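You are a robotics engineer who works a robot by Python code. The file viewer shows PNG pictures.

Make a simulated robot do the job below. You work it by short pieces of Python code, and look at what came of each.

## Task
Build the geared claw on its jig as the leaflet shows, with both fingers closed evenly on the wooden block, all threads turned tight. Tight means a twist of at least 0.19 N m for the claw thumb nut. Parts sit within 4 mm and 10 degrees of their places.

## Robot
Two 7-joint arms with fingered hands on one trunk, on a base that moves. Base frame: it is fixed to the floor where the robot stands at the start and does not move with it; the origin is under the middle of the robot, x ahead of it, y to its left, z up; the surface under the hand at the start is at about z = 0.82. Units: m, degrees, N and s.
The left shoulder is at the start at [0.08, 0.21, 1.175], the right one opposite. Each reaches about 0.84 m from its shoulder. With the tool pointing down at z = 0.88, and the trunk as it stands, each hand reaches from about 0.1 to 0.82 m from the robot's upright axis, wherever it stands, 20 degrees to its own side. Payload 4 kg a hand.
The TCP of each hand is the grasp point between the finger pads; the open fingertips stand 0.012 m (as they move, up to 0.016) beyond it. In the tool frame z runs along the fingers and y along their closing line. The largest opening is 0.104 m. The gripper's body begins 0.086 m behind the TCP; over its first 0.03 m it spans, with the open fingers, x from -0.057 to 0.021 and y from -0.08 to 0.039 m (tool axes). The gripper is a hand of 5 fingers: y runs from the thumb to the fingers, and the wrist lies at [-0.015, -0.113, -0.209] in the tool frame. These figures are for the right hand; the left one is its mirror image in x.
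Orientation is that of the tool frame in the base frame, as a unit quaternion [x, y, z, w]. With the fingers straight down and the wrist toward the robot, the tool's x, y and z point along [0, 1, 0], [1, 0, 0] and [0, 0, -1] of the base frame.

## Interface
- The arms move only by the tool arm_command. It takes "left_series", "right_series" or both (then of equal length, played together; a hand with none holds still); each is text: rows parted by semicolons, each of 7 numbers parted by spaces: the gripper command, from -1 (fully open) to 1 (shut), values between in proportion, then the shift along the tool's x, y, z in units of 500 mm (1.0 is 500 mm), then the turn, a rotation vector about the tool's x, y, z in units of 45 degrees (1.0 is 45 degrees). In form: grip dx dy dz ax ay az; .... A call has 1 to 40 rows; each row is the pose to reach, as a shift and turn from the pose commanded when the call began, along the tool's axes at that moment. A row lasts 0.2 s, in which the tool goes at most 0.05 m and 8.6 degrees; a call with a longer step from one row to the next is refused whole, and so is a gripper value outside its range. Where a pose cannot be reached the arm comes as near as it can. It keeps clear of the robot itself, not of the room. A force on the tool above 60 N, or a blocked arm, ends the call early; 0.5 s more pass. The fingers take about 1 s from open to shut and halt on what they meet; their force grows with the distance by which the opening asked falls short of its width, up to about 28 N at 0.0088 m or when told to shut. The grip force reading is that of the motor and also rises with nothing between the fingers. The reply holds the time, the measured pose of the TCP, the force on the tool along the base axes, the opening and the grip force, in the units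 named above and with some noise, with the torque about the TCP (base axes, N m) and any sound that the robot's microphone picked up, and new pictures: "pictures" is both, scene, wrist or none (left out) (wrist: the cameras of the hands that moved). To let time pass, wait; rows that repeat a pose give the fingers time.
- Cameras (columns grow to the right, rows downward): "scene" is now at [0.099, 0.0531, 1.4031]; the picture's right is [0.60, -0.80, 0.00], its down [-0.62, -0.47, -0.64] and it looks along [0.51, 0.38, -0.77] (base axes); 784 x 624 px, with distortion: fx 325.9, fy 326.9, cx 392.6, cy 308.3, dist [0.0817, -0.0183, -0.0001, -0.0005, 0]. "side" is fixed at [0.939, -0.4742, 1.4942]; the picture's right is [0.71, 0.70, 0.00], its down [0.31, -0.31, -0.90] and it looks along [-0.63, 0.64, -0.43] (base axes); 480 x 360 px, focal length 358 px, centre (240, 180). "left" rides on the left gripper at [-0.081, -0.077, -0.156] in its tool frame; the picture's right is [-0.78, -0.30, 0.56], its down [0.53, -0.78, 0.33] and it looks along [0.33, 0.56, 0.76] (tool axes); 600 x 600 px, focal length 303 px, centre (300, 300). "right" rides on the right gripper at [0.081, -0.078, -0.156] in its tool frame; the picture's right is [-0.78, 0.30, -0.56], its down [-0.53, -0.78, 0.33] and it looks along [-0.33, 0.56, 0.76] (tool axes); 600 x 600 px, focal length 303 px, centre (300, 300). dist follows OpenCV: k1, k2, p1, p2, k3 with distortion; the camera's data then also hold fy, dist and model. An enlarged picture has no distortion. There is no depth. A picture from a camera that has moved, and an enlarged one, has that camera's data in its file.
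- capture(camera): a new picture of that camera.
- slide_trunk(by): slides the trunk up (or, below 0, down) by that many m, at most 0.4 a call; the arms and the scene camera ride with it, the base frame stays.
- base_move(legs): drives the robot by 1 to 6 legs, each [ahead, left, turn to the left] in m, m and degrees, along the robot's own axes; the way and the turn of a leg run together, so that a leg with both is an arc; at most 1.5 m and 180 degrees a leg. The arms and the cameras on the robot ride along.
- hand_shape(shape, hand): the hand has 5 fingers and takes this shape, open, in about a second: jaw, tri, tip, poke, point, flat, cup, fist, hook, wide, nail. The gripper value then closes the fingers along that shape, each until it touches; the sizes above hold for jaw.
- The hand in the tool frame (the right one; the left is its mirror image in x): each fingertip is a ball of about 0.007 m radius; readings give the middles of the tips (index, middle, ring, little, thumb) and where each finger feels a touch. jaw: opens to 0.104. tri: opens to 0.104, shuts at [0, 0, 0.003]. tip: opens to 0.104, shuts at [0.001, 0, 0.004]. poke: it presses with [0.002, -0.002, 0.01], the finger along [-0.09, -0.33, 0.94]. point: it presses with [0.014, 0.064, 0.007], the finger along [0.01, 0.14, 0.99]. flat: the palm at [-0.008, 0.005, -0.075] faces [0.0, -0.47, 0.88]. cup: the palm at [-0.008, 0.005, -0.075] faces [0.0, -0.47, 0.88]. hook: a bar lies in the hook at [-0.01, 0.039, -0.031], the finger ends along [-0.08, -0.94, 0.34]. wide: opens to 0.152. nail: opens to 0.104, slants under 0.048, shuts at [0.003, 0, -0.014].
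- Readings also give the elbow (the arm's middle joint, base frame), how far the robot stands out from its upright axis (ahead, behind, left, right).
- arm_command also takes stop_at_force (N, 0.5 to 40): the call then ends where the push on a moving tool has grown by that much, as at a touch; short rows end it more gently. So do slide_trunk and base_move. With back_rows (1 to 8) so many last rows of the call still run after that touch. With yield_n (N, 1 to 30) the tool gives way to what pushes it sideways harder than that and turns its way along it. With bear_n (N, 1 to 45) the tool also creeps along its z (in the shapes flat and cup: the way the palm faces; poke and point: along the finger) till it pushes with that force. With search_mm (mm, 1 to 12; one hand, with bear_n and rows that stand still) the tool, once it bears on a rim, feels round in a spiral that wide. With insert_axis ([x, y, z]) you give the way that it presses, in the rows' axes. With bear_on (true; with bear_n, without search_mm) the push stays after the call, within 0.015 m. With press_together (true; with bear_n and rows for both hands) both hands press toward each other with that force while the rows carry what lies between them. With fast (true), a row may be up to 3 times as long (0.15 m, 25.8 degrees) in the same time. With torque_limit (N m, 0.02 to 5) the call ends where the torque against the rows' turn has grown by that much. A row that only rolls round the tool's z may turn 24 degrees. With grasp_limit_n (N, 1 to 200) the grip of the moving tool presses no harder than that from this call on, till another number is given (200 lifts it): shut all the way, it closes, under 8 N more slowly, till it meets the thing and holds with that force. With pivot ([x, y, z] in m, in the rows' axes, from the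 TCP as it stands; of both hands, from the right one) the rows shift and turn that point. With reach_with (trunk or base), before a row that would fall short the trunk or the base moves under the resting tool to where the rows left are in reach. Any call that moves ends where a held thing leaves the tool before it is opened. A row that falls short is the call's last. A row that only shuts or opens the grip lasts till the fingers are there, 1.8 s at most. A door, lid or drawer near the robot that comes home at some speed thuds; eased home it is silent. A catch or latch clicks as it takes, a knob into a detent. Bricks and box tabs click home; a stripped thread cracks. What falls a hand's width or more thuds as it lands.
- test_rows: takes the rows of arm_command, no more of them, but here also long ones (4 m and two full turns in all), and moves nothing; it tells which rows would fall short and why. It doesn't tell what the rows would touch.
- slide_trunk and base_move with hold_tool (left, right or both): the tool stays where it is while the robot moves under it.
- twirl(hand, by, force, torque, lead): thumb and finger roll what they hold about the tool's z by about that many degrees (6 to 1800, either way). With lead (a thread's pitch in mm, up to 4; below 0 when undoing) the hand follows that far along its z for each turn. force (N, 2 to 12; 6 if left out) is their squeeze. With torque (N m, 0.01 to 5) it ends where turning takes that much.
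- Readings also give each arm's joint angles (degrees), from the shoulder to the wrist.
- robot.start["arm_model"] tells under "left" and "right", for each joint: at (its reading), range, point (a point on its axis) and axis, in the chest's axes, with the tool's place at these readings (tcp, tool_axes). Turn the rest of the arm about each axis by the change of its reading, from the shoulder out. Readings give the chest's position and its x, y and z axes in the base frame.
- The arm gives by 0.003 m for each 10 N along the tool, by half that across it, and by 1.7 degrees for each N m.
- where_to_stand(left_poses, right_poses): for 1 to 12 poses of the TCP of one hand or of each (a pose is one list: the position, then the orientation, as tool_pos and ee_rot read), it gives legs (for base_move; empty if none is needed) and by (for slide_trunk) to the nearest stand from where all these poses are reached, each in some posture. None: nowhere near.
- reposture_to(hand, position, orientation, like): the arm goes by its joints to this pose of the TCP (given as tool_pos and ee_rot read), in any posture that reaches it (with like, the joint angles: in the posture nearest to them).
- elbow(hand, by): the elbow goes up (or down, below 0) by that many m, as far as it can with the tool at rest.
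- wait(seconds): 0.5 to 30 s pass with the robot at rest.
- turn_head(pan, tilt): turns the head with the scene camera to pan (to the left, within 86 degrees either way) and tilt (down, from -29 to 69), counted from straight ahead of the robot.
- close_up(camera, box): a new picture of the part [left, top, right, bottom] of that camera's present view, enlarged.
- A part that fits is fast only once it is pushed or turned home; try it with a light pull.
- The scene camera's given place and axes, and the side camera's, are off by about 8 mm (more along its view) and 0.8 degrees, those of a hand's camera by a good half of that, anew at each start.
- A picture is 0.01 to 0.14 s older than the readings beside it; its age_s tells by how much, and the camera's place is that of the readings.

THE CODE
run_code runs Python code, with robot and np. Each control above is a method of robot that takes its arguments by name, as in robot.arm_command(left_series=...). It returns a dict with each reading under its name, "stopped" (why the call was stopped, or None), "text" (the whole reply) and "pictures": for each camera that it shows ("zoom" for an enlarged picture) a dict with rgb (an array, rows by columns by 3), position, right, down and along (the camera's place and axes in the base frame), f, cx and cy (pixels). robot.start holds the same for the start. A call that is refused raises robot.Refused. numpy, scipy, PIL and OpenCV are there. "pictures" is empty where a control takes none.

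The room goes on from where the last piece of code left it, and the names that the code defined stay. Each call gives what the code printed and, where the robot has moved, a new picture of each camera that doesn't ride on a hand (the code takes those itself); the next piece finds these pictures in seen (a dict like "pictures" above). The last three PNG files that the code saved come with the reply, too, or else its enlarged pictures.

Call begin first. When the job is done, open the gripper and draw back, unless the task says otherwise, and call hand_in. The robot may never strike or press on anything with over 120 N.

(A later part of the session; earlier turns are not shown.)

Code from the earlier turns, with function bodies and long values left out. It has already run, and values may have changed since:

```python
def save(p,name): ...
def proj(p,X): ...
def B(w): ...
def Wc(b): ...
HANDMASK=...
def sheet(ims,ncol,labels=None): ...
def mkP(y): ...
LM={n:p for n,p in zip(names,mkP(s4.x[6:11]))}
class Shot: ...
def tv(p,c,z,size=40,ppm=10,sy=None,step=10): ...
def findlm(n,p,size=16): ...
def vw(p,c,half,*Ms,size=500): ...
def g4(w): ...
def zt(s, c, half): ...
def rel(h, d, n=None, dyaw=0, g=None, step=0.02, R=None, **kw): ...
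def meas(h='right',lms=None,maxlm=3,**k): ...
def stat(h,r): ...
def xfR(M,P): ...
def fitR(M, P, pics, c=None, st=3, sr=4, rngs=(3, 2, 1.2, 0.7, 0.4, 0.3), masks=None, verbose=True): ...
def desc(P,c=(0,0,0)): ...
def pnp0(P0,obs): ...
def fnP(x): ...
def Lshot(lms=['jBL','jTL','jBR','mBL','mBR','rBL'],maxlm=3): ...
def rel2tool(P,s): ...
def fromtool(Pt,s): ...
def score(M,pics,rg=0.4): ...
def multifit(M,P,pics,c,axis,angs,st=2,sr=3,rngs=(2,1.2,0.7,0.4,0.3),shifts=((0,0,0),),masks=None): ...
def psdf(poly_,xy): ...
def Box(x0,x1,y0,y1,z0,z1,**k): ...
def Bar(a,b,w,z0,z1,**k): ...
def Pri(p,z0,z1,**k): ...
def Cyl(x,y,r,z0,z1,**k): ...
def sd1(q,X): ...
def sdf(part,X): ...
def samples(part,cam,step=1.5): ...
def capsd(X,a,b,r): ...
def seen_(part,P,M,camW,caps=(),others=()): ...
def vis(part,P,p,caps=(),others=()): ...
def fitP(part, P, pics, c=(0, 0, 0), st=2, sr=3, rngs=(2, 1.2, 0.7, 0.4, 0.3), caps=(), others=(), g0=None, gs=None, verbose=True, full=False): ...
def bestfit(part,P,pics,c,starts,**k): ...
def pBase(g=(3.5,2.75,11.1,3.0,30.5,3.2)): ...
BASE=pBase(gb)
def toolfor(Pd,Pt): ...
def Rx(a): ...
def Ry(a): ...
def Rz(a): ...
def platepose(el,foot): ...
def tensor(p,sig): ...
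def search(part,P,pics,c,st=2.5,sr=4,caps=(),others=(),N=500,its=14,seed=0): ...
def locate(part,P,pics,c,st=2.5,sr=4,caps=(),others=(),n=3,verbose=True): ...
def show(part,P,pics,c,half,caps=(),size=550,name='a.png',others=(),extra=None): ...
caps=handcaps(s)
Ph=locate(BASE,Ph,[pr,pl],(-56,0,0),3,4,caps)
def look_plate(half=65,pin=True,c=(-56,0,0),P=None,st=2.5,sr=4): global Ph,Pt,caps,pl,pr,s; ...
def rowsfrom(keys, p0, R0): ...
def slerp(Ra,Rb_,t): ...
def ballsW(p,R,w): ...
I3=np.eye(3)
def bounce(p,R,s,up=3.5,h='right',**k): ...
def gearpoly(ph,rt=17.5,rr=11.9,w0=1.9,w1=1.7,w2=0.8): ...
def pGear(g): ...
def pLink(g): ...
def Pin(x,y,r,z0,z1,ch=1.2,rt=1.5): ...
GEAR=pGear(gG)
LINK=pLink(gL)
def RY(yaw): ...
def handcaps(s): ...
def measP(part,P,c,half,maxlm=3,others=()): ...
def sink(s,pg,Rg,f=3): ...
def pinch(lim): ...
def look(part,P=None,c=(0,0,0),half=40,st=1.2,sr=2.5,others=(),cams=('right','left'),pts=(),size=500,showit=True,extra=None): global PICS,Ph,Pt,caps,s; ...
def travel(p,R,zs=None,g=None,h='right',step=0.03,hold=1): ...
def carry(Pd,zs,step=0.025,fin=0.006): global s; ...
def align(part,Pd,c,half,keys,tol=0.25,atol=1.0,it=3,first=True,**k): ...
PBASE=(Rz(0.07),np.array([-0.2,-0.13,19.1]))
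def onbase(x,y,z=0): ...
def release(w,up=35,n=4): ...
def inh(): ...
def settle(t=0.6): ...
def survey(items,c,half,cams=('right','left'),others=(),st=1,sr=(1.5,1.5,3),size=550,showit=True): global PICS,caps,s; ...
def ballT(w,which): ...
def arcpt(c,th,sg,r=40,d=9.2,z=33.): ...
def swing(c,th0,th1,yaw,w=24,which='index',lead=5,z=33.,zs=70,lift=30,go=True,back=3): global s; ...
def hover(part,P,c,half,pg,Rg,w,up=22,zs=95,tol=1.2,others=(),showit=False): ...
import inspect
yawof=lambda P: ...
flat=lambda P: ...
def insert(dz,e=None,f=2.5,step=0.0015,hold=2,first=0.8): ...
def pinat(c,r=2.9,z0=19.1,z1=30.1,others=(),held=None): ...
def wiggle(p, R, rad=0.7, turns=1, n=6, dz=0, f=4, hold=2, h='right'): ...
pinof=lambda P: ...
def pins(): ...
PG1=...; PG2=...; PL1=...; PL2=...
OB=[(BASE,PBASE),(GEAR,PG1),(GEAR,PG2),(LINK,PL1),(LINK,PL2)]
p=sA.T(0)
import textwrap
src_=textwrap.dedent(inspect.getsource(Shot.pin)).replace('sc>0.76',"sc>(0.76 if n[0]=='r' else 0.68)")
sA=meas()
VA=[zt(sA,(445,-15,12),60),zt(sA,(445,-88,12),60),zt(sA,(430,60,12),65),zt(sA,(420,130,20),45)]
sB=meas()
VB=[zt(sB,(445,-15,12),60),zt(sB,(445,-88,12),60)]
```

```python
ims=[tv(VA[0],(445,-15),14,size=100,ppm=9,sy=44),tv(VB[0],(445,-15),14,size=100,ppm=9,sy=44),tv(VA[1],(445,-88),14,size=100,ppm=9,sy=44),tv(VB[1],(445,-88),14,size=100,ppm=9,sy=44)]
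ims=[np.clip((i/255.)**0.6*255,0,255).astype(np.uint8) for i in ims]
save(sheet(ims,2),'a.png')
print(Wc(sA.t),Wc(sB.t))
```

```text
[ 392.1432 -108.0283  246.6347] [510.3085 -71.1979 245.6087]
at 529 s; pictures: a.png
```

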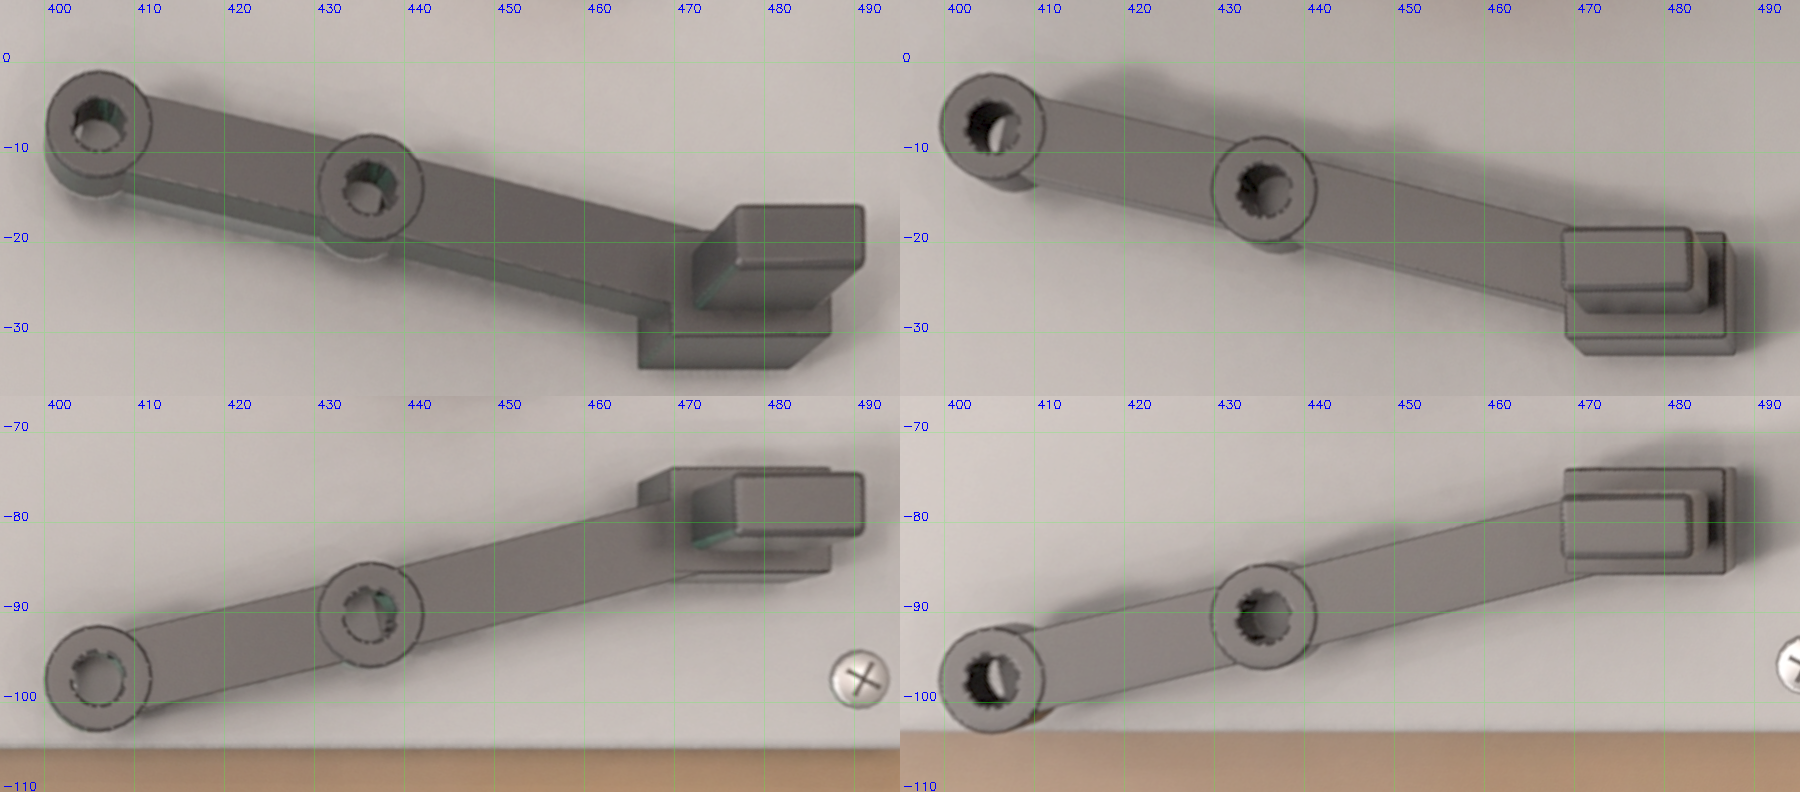

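```python
def pFin(g,sg):
    rb,rh,w,t,tx,ty,L,Wd_,zb,pl,pw,pz=g; ty=-sg*ty
    return [Cyl(0,0,rb,0,t),Cyl(30,-7*sg,rb,0,t),Cyl(0,0,rh,0,t,neg=True,bot=False),Cyl(30,-7*sg,rh,0,t,neg=True,bot=False),
            Bar((4,-0.93*sg),(26,-6.07*sg),w,0,t,side=False),Bar((34,-8*sg),(tx-4,ty+0.98*sg),w,0,t,side=False),
            Box(tx-L/2,tx+L/2,ty-Wd_/2,ty+Wd_/2,zb,t),Box(tx-pl/2,tx+pl/2,ty-pw/2,ty+pw/2,t,pz)]
g0=[5.9,2.9,9,5.5,72,17.3,17.7,11.7,-6,13.8,6.6,19.5]
PF1,gF1,sc=fitP(lambda g:pFin(g,1),(I3,np.array([405.9,-7.5,9.9])),[VA[0],VB[0]],(36,-8,3),1,1,(1.5,1.0,0.7,0.5,0.35,0.3),g0=g0,gs=0.5,full=True); print(desc(PF1))
PF2,gF2,sc=fitP(lambda g:pFin(g,-1),(I3,np.array([405.9,-97.4,9.9])),[VA[1],VB[1]],(36,8,3),1,1,(1.5,1.0,0.7,0.5,0.35,0.3),g0=g0,gs=0.5,full=True); print(desc(PF2))
gF=(gF1+gF2)/2; FIN1=pFin(gF,1); FIN2=pFin(gF,-1)
save(sheet([vw(p,P[0]@np.array([36,-8*sg,3])+P[1],50,vis(F_,P,p),size=600) for F_,P,sg,ps in((FIN1,PF1,1,(VA[0],VB[0])),(FIN2,PF2,-1,(VA[1],VB[1]))) for p in ps],2),'a.png')
```

```text
fitP [ 0.07  0.11  0.01 -0.57  0.51  0.11] [ 5.95  2.86  8.95  5.32 72.03 17.54 17.57 11.88 -5.85 13.53  6.1  19.38] score [0.69 0.66] [360, 372]
at [405.93  -7.49  10.16] yaw 0.10 up [0.009 0.01  1.   ]
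  fitP [-0.03 -0.01 -0.19  0.25  0.31  0.11] [ 5.96  3.09  9.12  5.54 72.18 17.4  17.68 11.85 -6.08 13.45  6.63 19.34] score [0.71 0.69] [375, 386]
at [405.87 -97.46   9.87] yaw 0.11 up [ 0.005 -0.004  1.   ]
at 529 s; pictures: a.png
```

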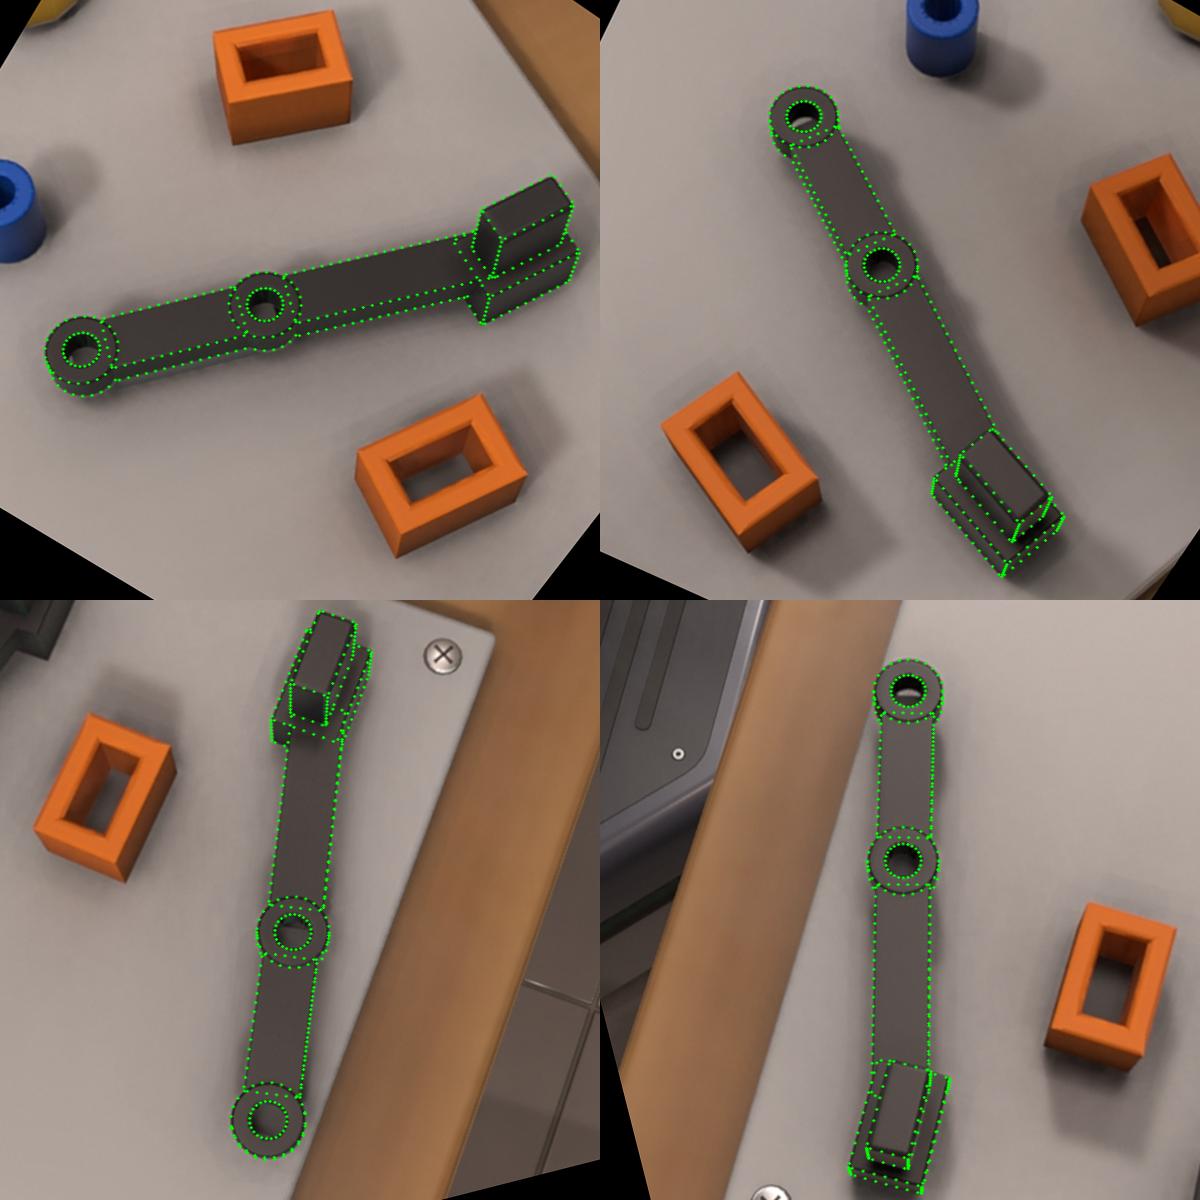

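```python
gam=lambda i,g=0.6:np.clip((i/255.)**g*255,0,255).astype(np.uint8)
travel([455,30,80],RY(0),zs=100,g=g4(70)); settle(0.6)
sC=meas(); print([o[0] for o in sC.ob],sC.p,sC.res)
p=zt(sC,(421,-11,10),28); VC=[p]
save(sheet([gam(vw(p,(421,-11,10),26,size=800)),gam(tv(p,(421,-13),3.6,size=50,ppm=16))],2),'a.png'); save(sC.raw,'b.png'); print(Wc(sC.t))
```

```text
right t=533 W [453.7  31.2  78.7] yaw -0.0 z [ 0.002 -0.003 -1.   ] F [-0.1  0.1 -0.7] T [-0.02  0.01 -0.01] open 0.0708 gf 0.0 | stop: None
Traceback (most recent call last):
  File "code120", line 3, in <module>
    sC=meas(); print([o[0] for o in sC.ob],sC.p,sC.res)
                                                ^^^^^^
AttributeError: 'Shot' object has no attribute 'res'
at 533 s; pictures: scene, side
```

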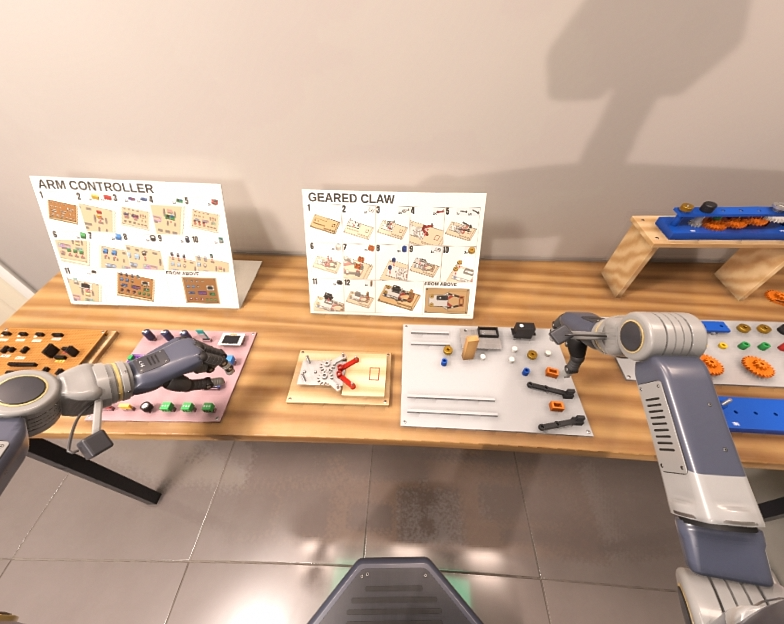

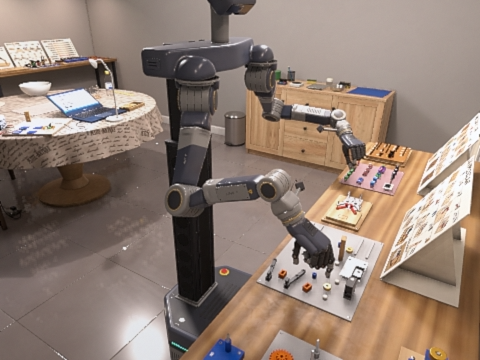

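```python
travel([455,-55,62],RY(0),zs=80,g=g4(70)); settle(0.6)
sC=meas(); print([o[0] for o in sC.ob],sC.p)
p=zt(sC,(421,-11,10),28); VC=[p]
save(sheet([gam(vw(p,(421,-11,10),26,size=800)),gam(tv(p,(421,-13),3.6,size=50,ppm=16))],2),'a.png'); save(sC.raw,'b.png'); print(Wc(sC.t))
```

```text
right t=536 W [452.9 -55.4  60.2] yaw 0.5 z [-0.001  0.004 -1.   ] F [-0.6  0.5 -0.1] T [0.01 0.01 0.02] open 0.0708 gf 0.0 | stop: None
['mTR'] [453.1633 -55.4738  60.4029]
[ 375.105  -132.9218  206.3102]
at 536 s; pictures: scene, side, a.png, b.png
```

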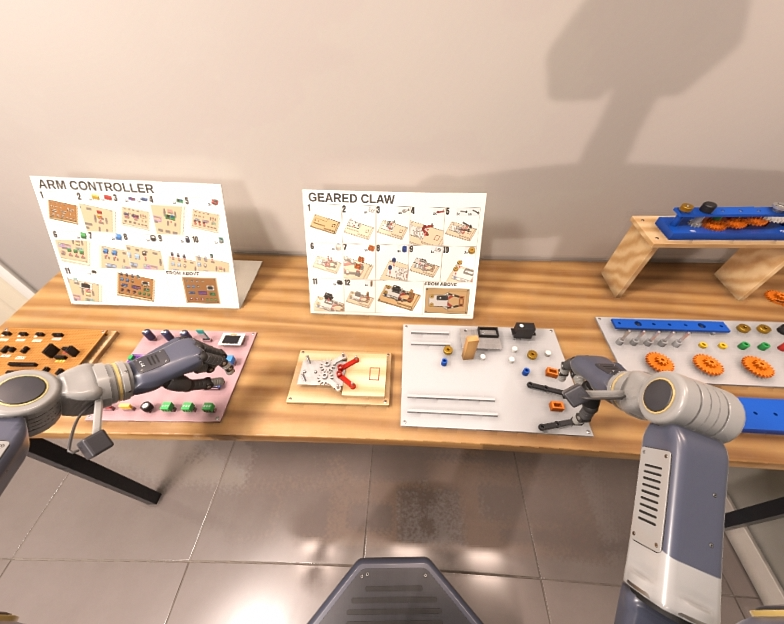

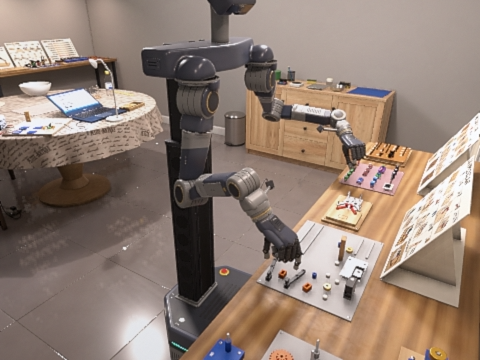

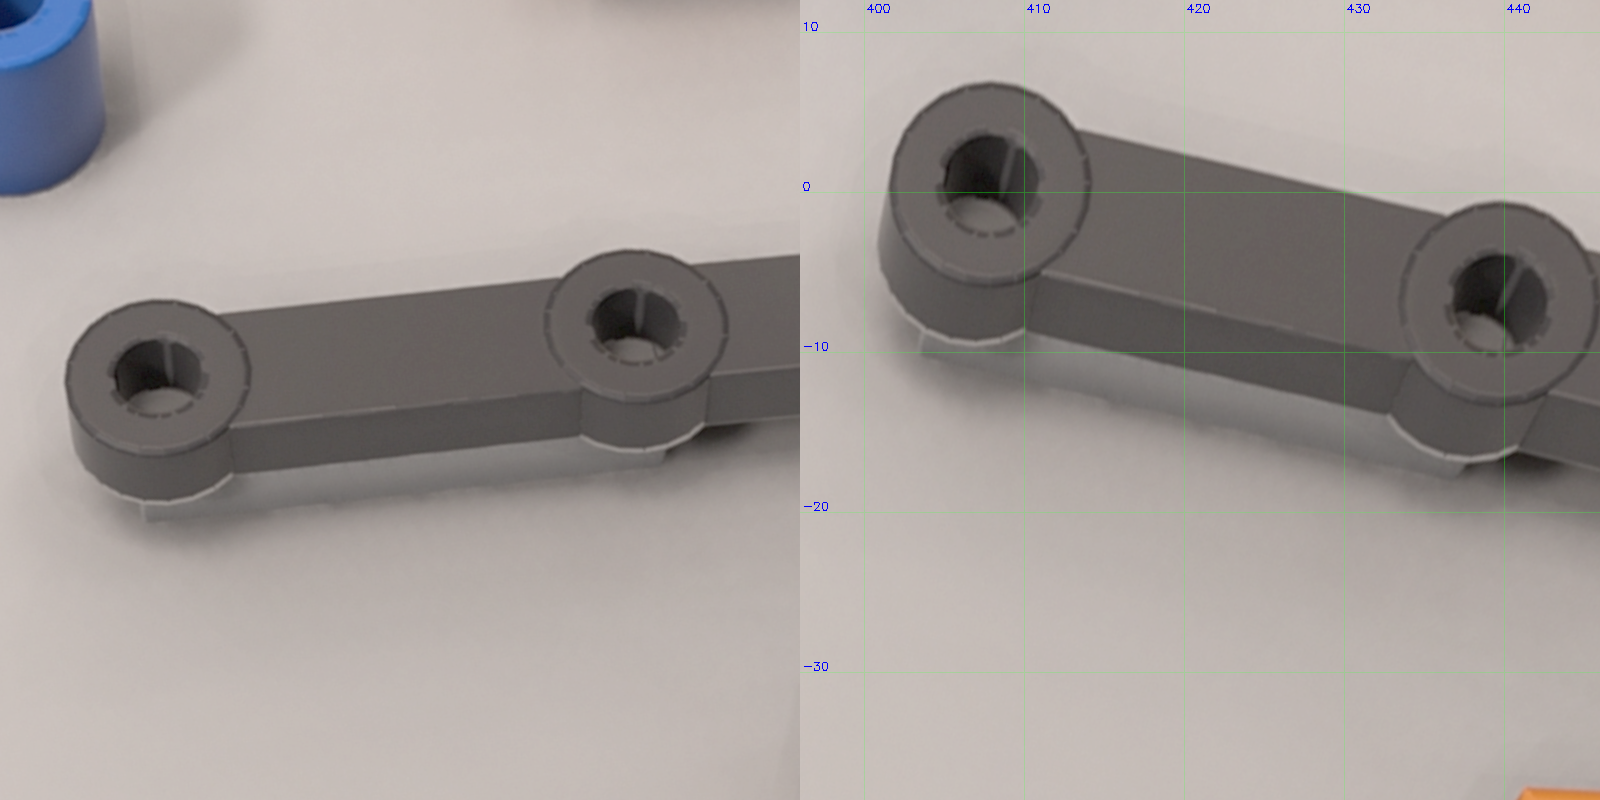

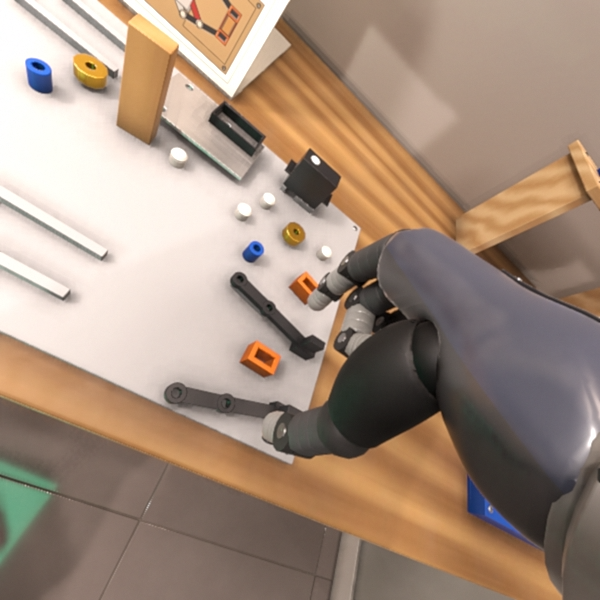

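```python
PF1=flat(PF1); PF2=flat(PF2)
gp=PF1[0]@np.array([15,-3.5,0])+PF1[1]; pg=np.array([gp[0],gp[1],17.7]); Rg=RY(-13)
s=hover(FIN1,PF1,(20,-4,3),40,pg,Rg,21,up=24,zs=60,showit=True); print(s.score)
```

```text
right t=539 W [420.6 -11.5  41.7] yaw -13.2 z [-0.003 -0.002 -1.   ] F [ 0.2 -0.5  0.6] T [ 0.04 -0.02  0.  ] open 0.0199 gf 0.0 | stop: None
  measP ['mBR'] part seen off by [-0.21  0.2  -0.03] score 0.72
  hover err [ 0.56  0.96 -0.95] [ 0.19 -0.29  0.3 ]
0.7176118265727506
at 540 s; pictures: scene, side, a.png
```

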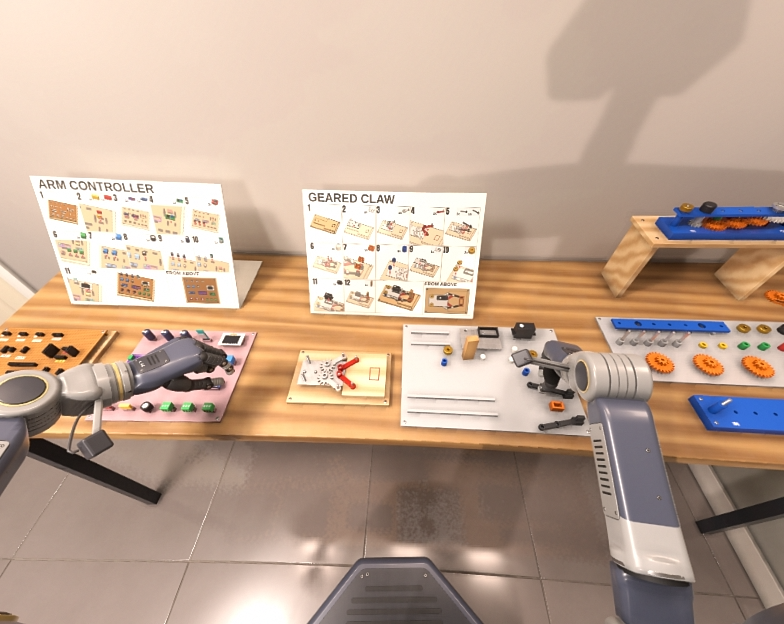

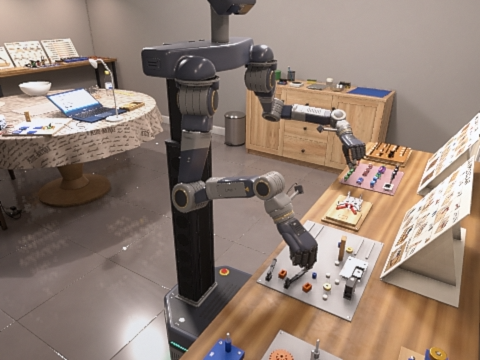

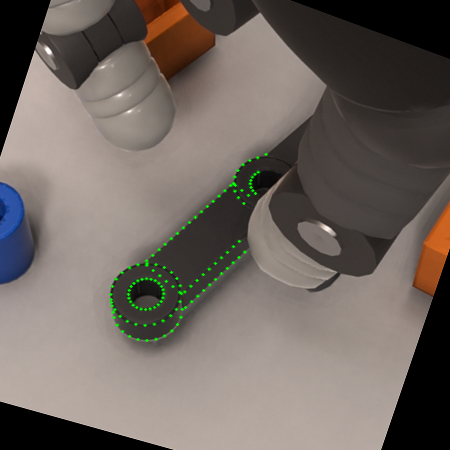

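```python
sink(s,pg,Rg); settle(0.5)
s=measP(FIN1,PF1,(15,-3.5,3),30); print(s.p,pg)
assert abs(s.p[2]-pg[2])<1.0
pinch(10)
r=rel('right',[0,0,10],step=0.003,hold=1); stat('right',r); settle(0.5)
look(FIN1,(PF1[0],PF1[1]+[0,0,10]),(25,-6,3),50,st=2,sr=4,pts=[(30,-7,0),(72,-17.4,-6)],cams=('right','left','scene')); print(inh())
```

```text
F [ 0.  -0.2 -0. ] T [-0.03 -0.02  0.01] open 0.0199 gf 0.1 touch [] z [420.6  -9.9  18.9] 
  measP ['mBR', 'mTR'] part seen off by [ 0.01 -0.07 -0.06] score 0.73
[420.9677 -10.4383  17.9304] [420.9344 -10.9605  17.7   ]
  F [0.1 0.2 0.1] T [ 0.04  0.02 -0.01] open 0.0088 gf 10.2 touch [(0, [1.3, 5.3, 2.9]), (4, [0.5, -4.3, 1.7])] z [420.6  -9.9  19. ] 
  F [ 0.4 -0.5 -0.8] T [-0.04  0.01 -0.03] open 0.0088 gf 10.2 touch [(0, [0.3, 4.5, 2.6]), (4, [0.0, -4.1, 2.0])] z [422.3 -10.7  27.7] 
  locate [0.41 0.41 0.38] moved [ 0.54  0.74 -0.35] [-1.49  5.94  1.35]
  ['mBR'] in tool [-10.56   0.43   5.15] [-0.097  0.052 -0.994] | W at [406.15  -7.39  22.27] yaw 1.38 up [0.103 0.027 0.994] [436.16 -13.66  19.32] [477.58 -23.21   9.25]
yaw in tool 165.70
at 547 s; pictures: scene, side, a.png
```

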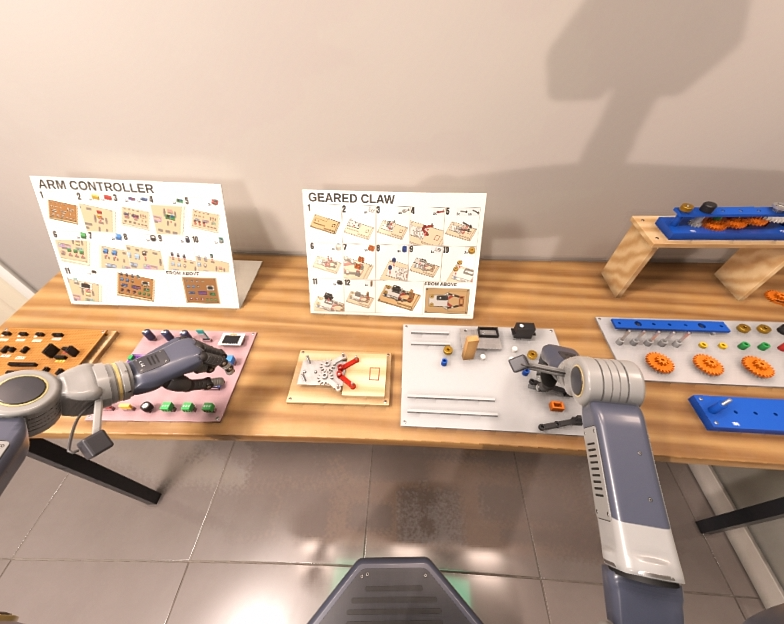

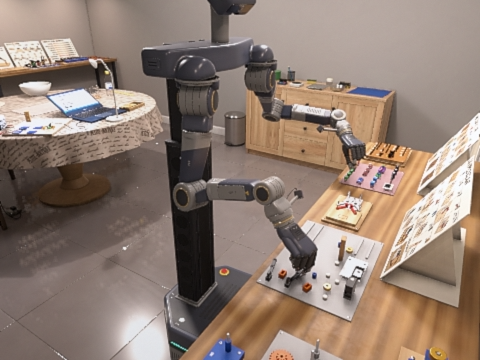

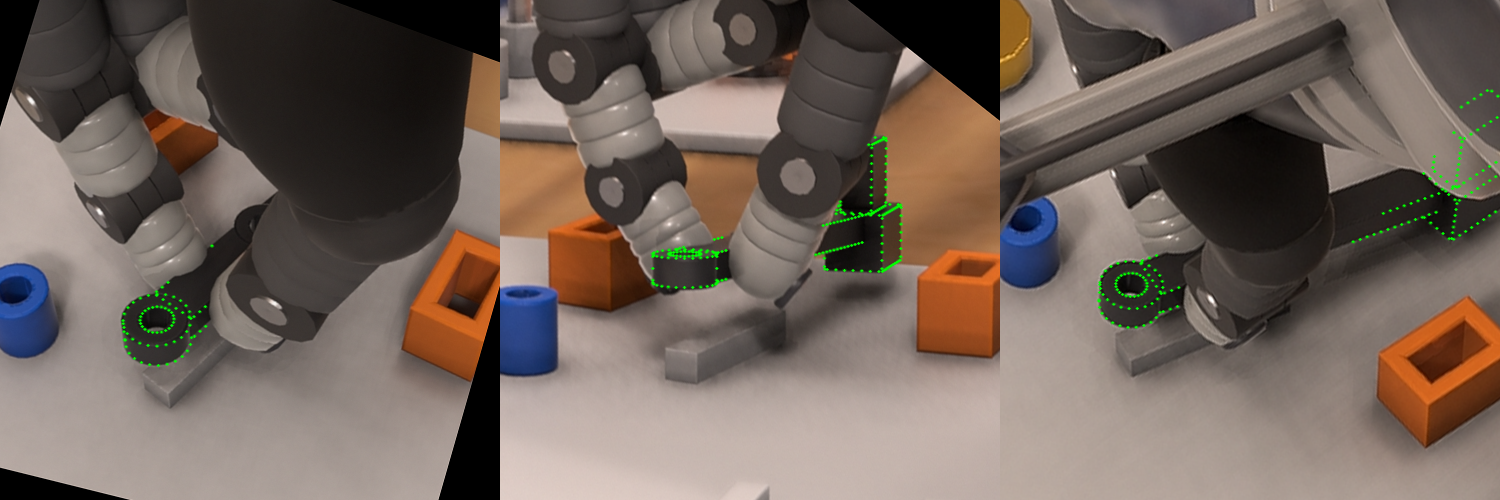

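```python
settle(2.0)
look(FIN1,None,(25,-6,3),50,st=1,sr=3,pts=[(30,-7,0),(72,-17.4,-6)],showit=False)
assert Ph[0][0,2]<0.15
def fpose(a,b,sg,z):
    a,b=np.array(a)[:2],np.array(b)[:2]; d=b-a; yaw=np.degrees(np.arctan2(d[1],d[0])-np.arctan2(-7*sg,30)); R=Rz(yaw)
    return (R,np.r_[(a+b)/2,z]-R@np.array([15,-3.5*sg,0]))
Pd=fpose(pinof(PG1),pinof(PL1),1,46); print(desc(Pd))
r=carry(Pd,105,step=0.025); settle(0.6)
look(FIN1,None,(25,-6,3),50,st=2,sr=4,pts=[(30,-7,0),(72,-17.4,-6)],others=OB,size=650); print(inh())
```

```text
locate [0.52 0.52 0.52] moved [-0.13  0.12  0.12] [-0.34 -0.15 -0.24]
  ['mBR'] in tool [-10.41   0.51   5.03] [-0.094  0.057 -0.994] | W at [406.04  -7.19  22.19] yaw 1.11 up [0.101 0.033 0.994] [436.04 -13.61  19.36] [477.44 -23.39   9.45]
at [ 0.18 38.7  46.  ] yaw 0.05 up [0. 0. 1.]
  F [0.2 0.1 0.4] T [0.01 0.01 0.  ] open 0.0088 gf 10.1 touch [(0, [1.2, 4.8, 2.8]), (4, [-0.5, -3.6, 2.3])] z [ 15.5  35.8 102.2] 
  F [-0.2  0.1 -0.3] T [ 0.01  0.03 -0.01] open 0.0089 gf 10.7 touch [(0, [1.2, 6.0, 3.2]), (4, [-0.3, -4.2, 1.6])] z [16.  35.5 51. ] 
  locate [0.62 0.62 0.62] moved [-0.1   0.18 -0.46] [ 0.38  2.02 -0.18]
  ['jTL', 'jBR', 'mBL'] in tool [-10.22   0.63   5.49] [-0.129  0.059 -0.99 ] | W at [ 0.85 38.85 44.97] yaw 0.01 up [ 0.036 -0.007  0.999] [30.83 31.86 43.85] [72.58 21.51 36.27]
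yaw in tool 166.21
at 557 s; pictures: scene, side, a.png
```

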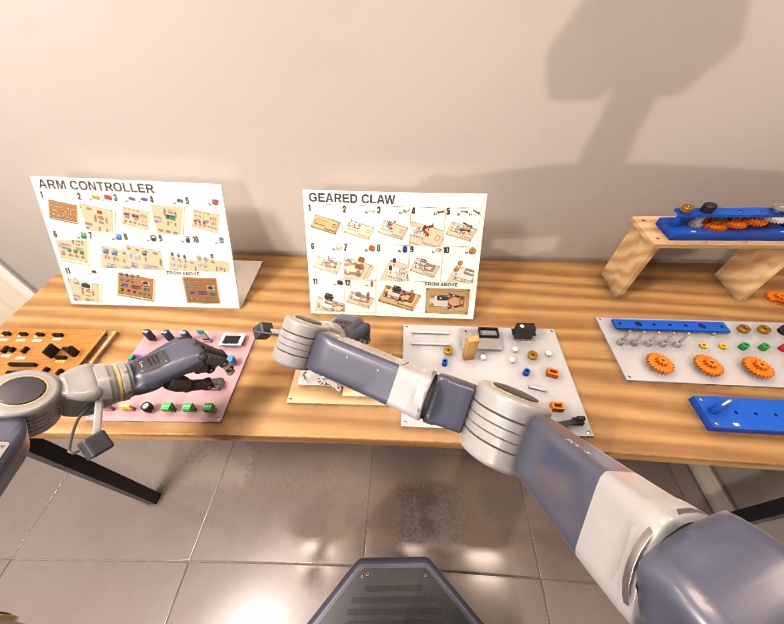

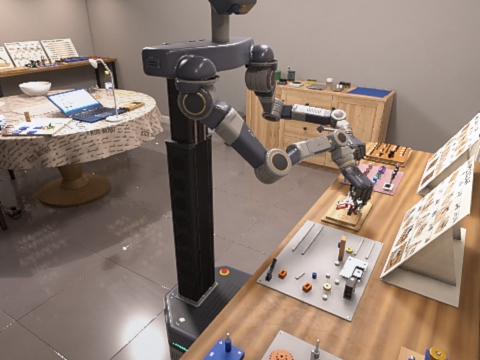

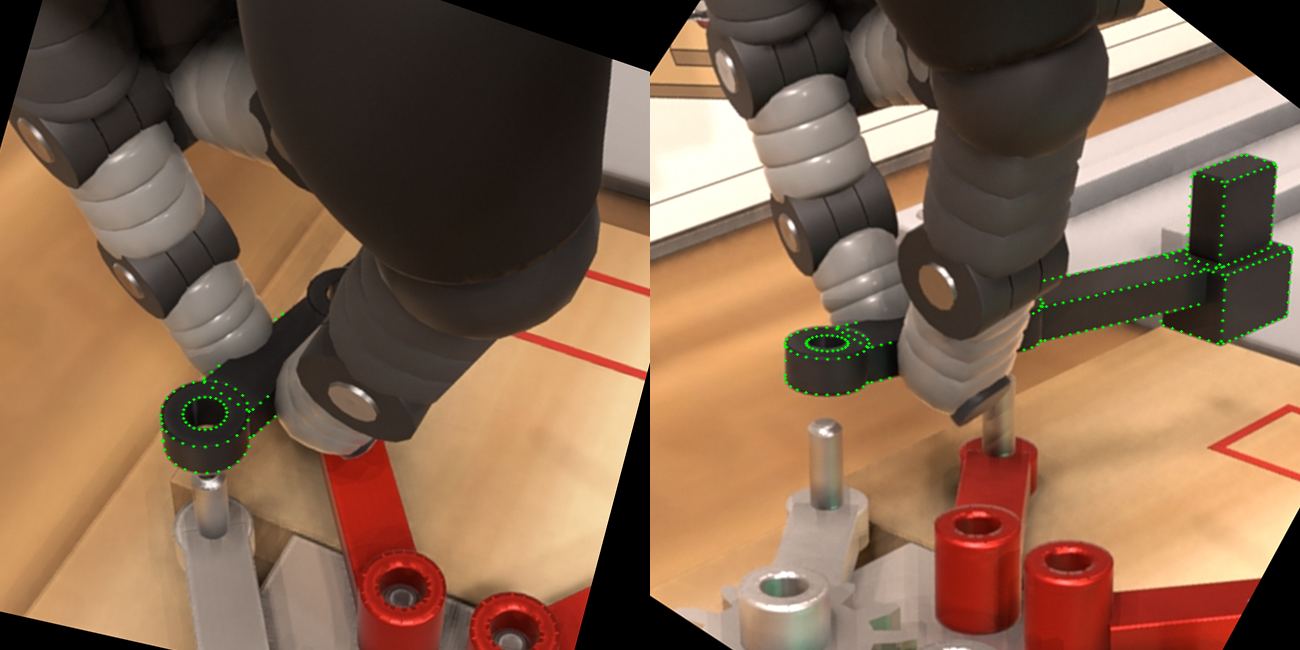

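```python
Pd=fpose(pinof(PG1),pinof(PL1),1,40.8)
e=align(FIN1,Pd,(25,-6,3),50,[(0,0,0),(30,-7,0)],tol=0.35,atol=1.2,it=3,first=False,st=1,sr=2,others=OB,size=650); print(inh(),s.p)
```

```text
align err [[0.66, 0.15, 4.17], [0.64, 0.14, 3.05]] [-0.39 -2.06  0.04]
  locate [0.64 0.64 0.64] moved [-0.04 -0.04  0.03] [-0.06  0.09 -0.01]
  ['jTL', 'jBR', 'mBL'] in tool [-10.2    0.59   5.45] [-0.131  0.06  -0.99 ] | W at [ 0.93 39.   40.92] yaw 0.01 up [-0.003  0.     1.   ]
  align err [[0.74, 0.3, 0.12], [0.74, 0.28, 0.22]] [0.02 0.19 0.04]
  locate [0.63 0.63 0.63] moved [ 0.02  0.05 -0.09] [ 0.1   0.14 -0.01]
  ['jTL', 'jBR', 'mBL'] in tool [-10.2    0.64   5.55] [-0.133  0.059 -0.989] | W at [ 0.74 38.75 40.83] yaw -0.01 up [-0.001 -0.001  1.   ]
  align err [[0.56, 0.05, 0.03], [0.56, 0.02, 0.04]] [-0.07  0.04  0.05]
  locate [0.64 0.64 0.64] moved [-0.09 -0.06  0.13] [ 0.01 -0.11 -0.  ]
  ['jTL', 'jBR', 'mBL'] in tool [-10.15   0.57   5.41] [-0.132  0.058 -0.99 ] | W at [ 0.41 38.03 41.04] yaw 0.01 up [-0.002 -0.001  1.   ]
  align err [[0.23, -0.67, 0.24], [0.22, -0.69, 0.3]] [-0.08  0.13  0.04]
yaw in tool 166.24 [14.7345 33.7862 48.0527]
at 561 s; pictures: scene, side, a.png
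```

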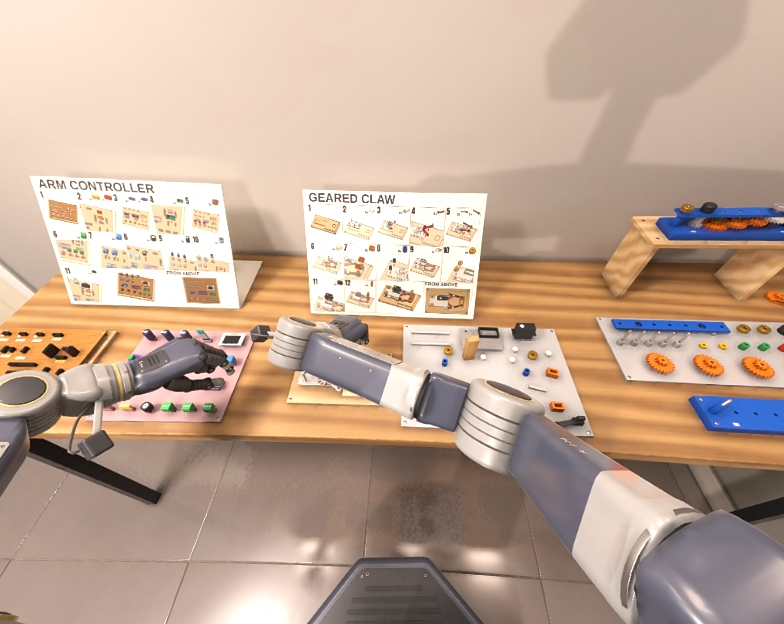

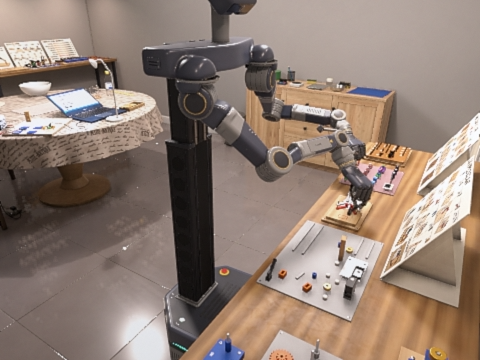

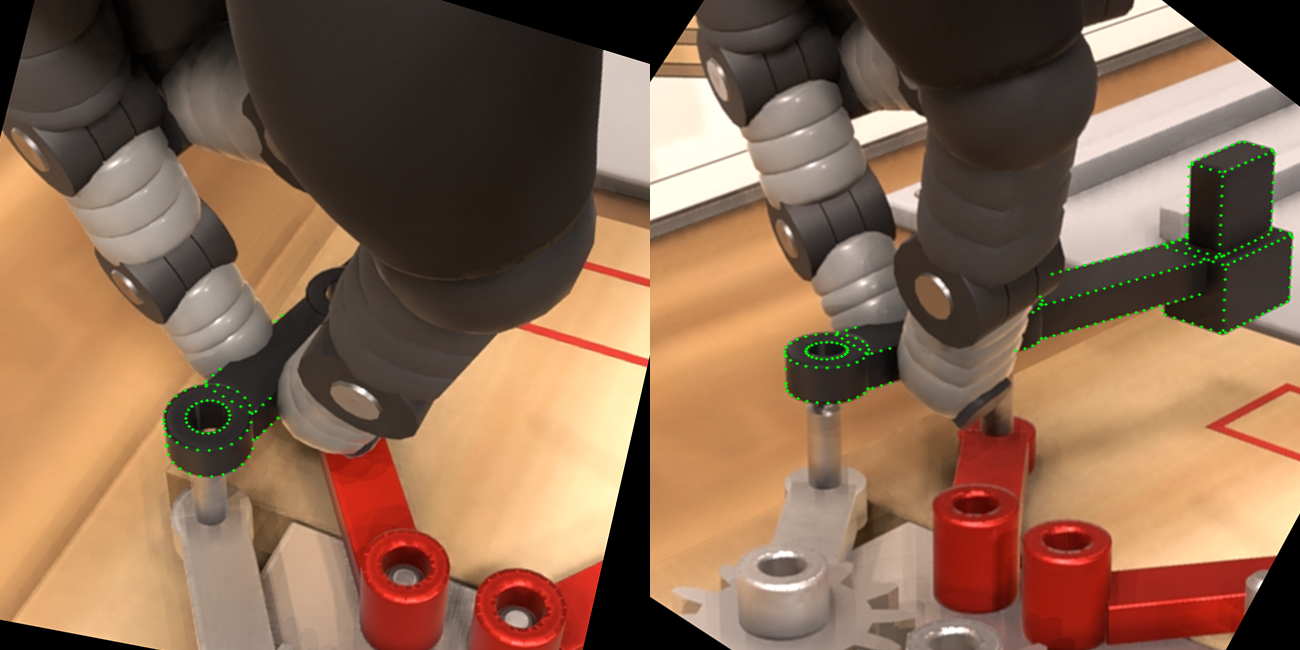

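```python
p=s.p-np.r_[e.mean(0)[:2],0]; p[2]-=41.05-35.8
wiggle(p,s.Rt,0.55,1,dz=1.0,f=3); settle(0.5)
look(FIN1,None,(25,-6,3),50,st=2,sr=4,pts=[(30,-7,0),(72,-17.4,-6)],others=OB,size=650); print(inh(),s.p)
```

```text
F [ 0.1 -0.1 -0.4] T [ 0.01 -0.    0.  ] open 0.0073 gf 10.2 touch [(0, [0.6, 4.8, 2.8]), (4, [0.4, -4.6, 3.3])] z [11.7 36.  41.9] 
  locate [0.61 0.61 0.61] moved [ 0.5   0.17 -0.76] [2.34 0.83 3.25]
  ['jTL', 'jBR'] in tool [-10.49   0.8    6.23] [-0.156  0.023 -0.987] | W at [-0.57 38.45 34.76] yaw 3.32 up [ 0.015 -0.042  0.999] [29.78 33.21 34.08] [72.21 25.52 27.11]
yaw in tool 162.96 [13.6071 35.3625 41.9184]
at 564 s; pictures: scene, side, a.png
```

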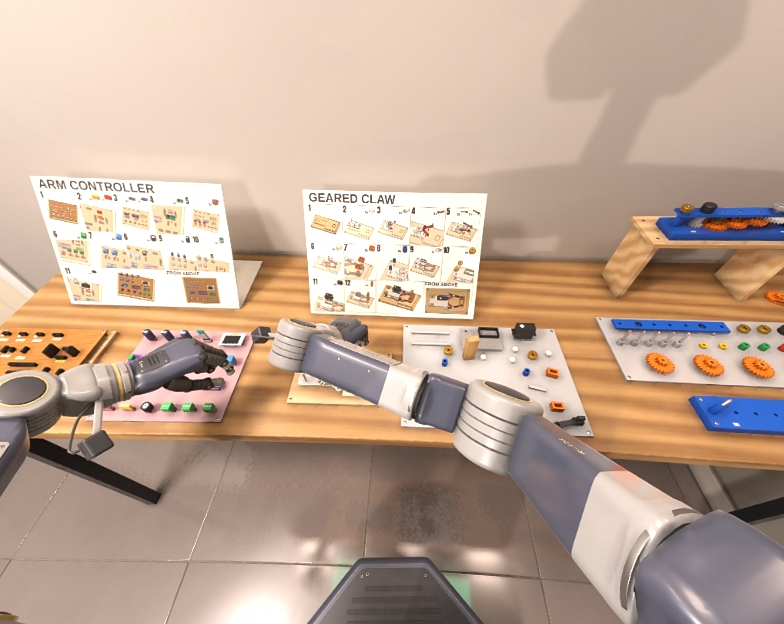

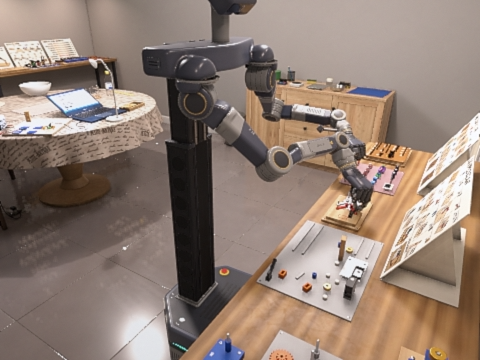

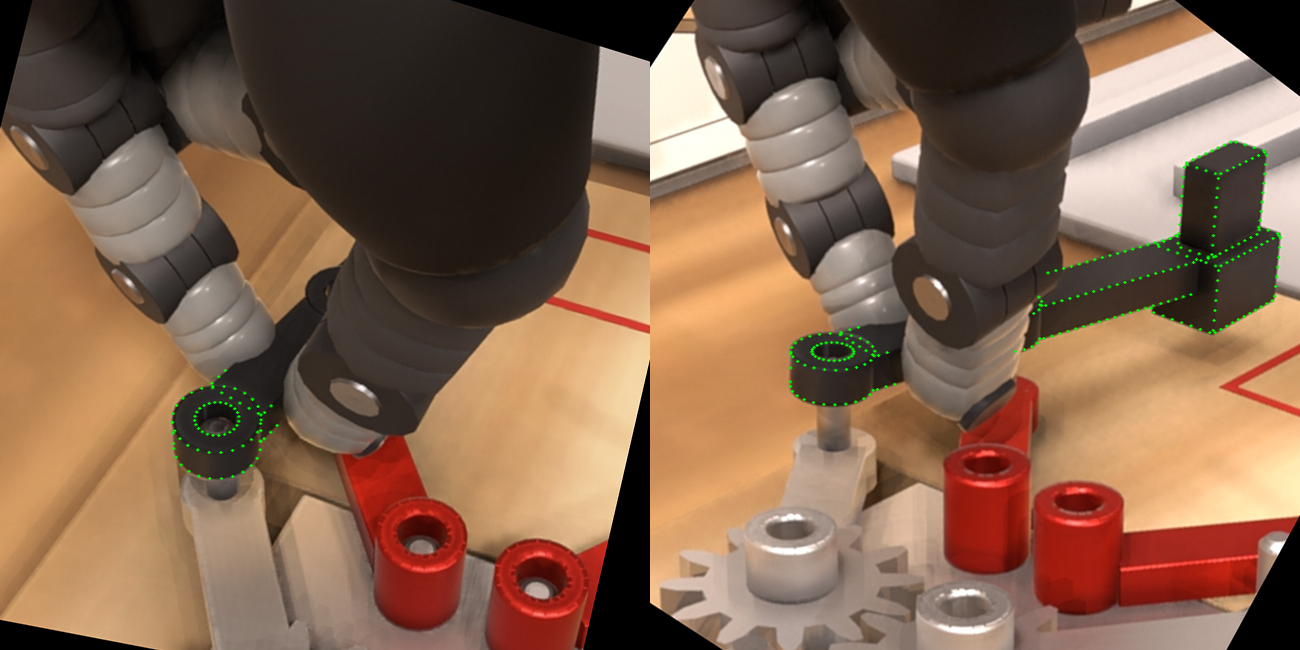

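```python
ot=[(BASE,PBASE),(GEAR,PG2),(LINK,PL2),(FIN1,Ph)]
Q1=locate(LINK,PL1,PICS,(0,0,3),0.5,(0.7,0.7,4),caps,ot+[(GEAR,PG1)]); Q2=locate(GEAR,PG1,PICS,(0,0,3),0.5,(0.7,0.7,4),caps,ot+[(LINK,PL1)])
print(desc(Q1),pinof(Q1),desc(Q2),pinof(Q2))
save(sheet([vw(p,(15,30,30),32,vis(LINK,Q1,p,caps,ot),vis(GEAR,Q2,p,caps,ot),size=650) for p in PICS],2),'a.png')
```

```text
locate [0.71 0.71 0.71] moved [ 0.19  0.11 -0.01] [0.07 0.23 1.94]
  locate [0.44 0.44 0.44] moved [-0.61 -0.22 -0.1 ] [0.14 0.11 0.04]
at [-1.67  7.78 19.5 ] yaw 38.95 up [-0.001 -0.001  1.   ] [29.4436 32.9272 19.5673] at [-32.44  14.61  19.57] yaw 36.65 up [-0. -0.  1.] [-0.3516 38.4874 19.5828]
at 564 s; pictures: a.png
```

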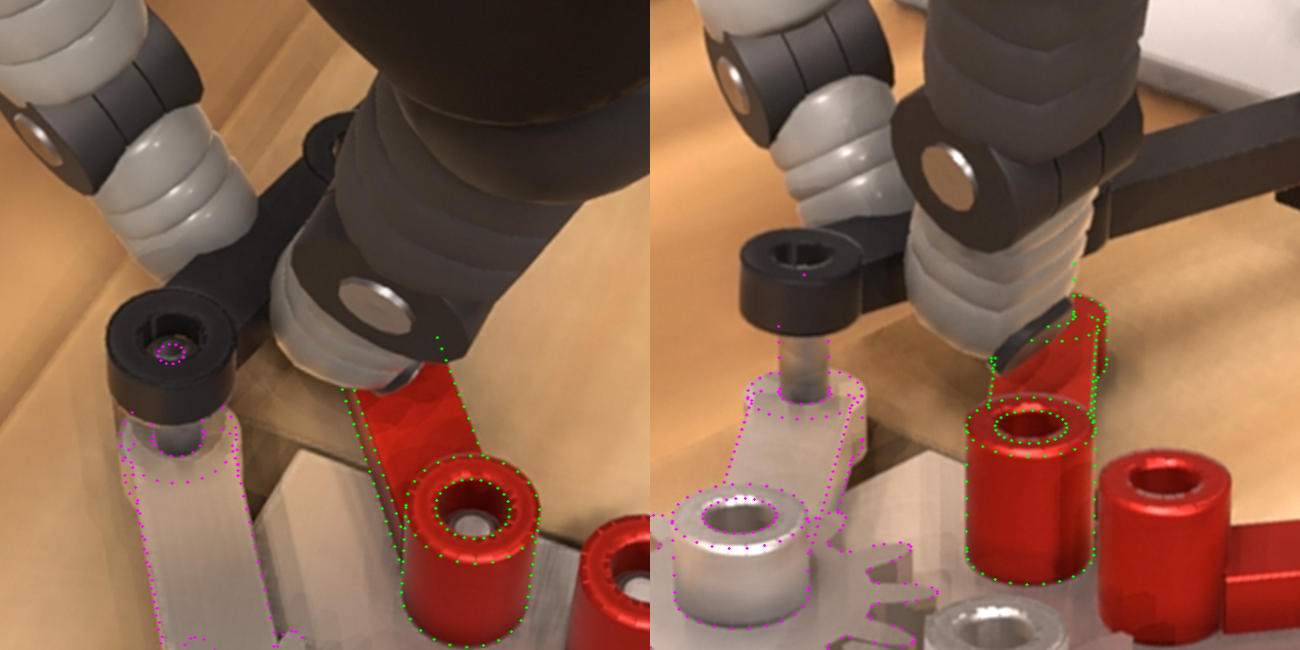

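```python
insert(3.0,np.array([[-0.6,0.7,0]]),f=3); settle(0.5)
look(FIN1,None,(25,-6,3),50,st=1.5,sr=3,pts=[(30,-7,0),(72,-17.4,-6)],others=OB,showit=False); print(s.p)
release(16,up=38); settle(0.5)
PN1,PL1,PG1=survey([(FIN1,(Rz(yawof(Ph)),np.r_[Ph[1][:2],26]),(25,-6,3)),(LINK,Q1,(0,0,3)),(GEAR,Q2,(0,0,3))],(25,25,28),62,others=[(BASE,PBASE),(GEAR,PG2),(LINK,PL2)],st=1.5,sr=(2,2,3),size=700)
```

```text
F [0.3 0.3 0.9] T [-0.01 -0.01  0.01] open 0.0061 gf 10.0 touch [(0, [1.5, 5.1, 4.8]), (4, [0.6, -5.5, 3.7])] z [13.2 35.5 38.3] 
  locate [0.63 0.63 0.63] moved [-0.42 -0.39 -0.2 ] [-0.71  0.33 -3.08]
  ['jTL', 'jBR'] in tool [-10.16   0.31   6.36] [-0.157  0.035 -0.987] | W at [-0.61 38.14 31.49] yaw 0.20 up [ 0.018 -0.029  0.999] [29.41 31.24 30.75] [71.32 21.17 23.69]
[13.707  34.1203 38.7939]
  F [0.4 0.7 2. ] T [-0.01 -0.04  0.  ] open 0.0164 gf 0.0 touch [(4, [3.8, -17.5, 12.2])] z [13.1 35.7 38.7] 
  locate [0.61 0.61 0.61] moved [ 0.46 -0.35 -0.36] [-0.36  0.05 -2.01]
    at [ 0.07 38.64 25.63] yaw -1.82 up [0.001 0.006 1.   ]
  locate [0.7  0.69 0.69] moved [-0.34 -0.89 -0.08] [ 0.59 -0.75 -2.51]
    at [-1.96  6.92 19.43] yaw 36.43 up [-0.014 -0.011  1.   ]
  locate [0.63 0.63 0.63] moved [ 0.57 -0.11  0.09] [-0.08  0.09  0.49]
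    at [-31.88  14.49  19.66] yaw 37.14 up [0.001 0.001 1.   ]
at 570 s; pictures: scene, side, a.png
```

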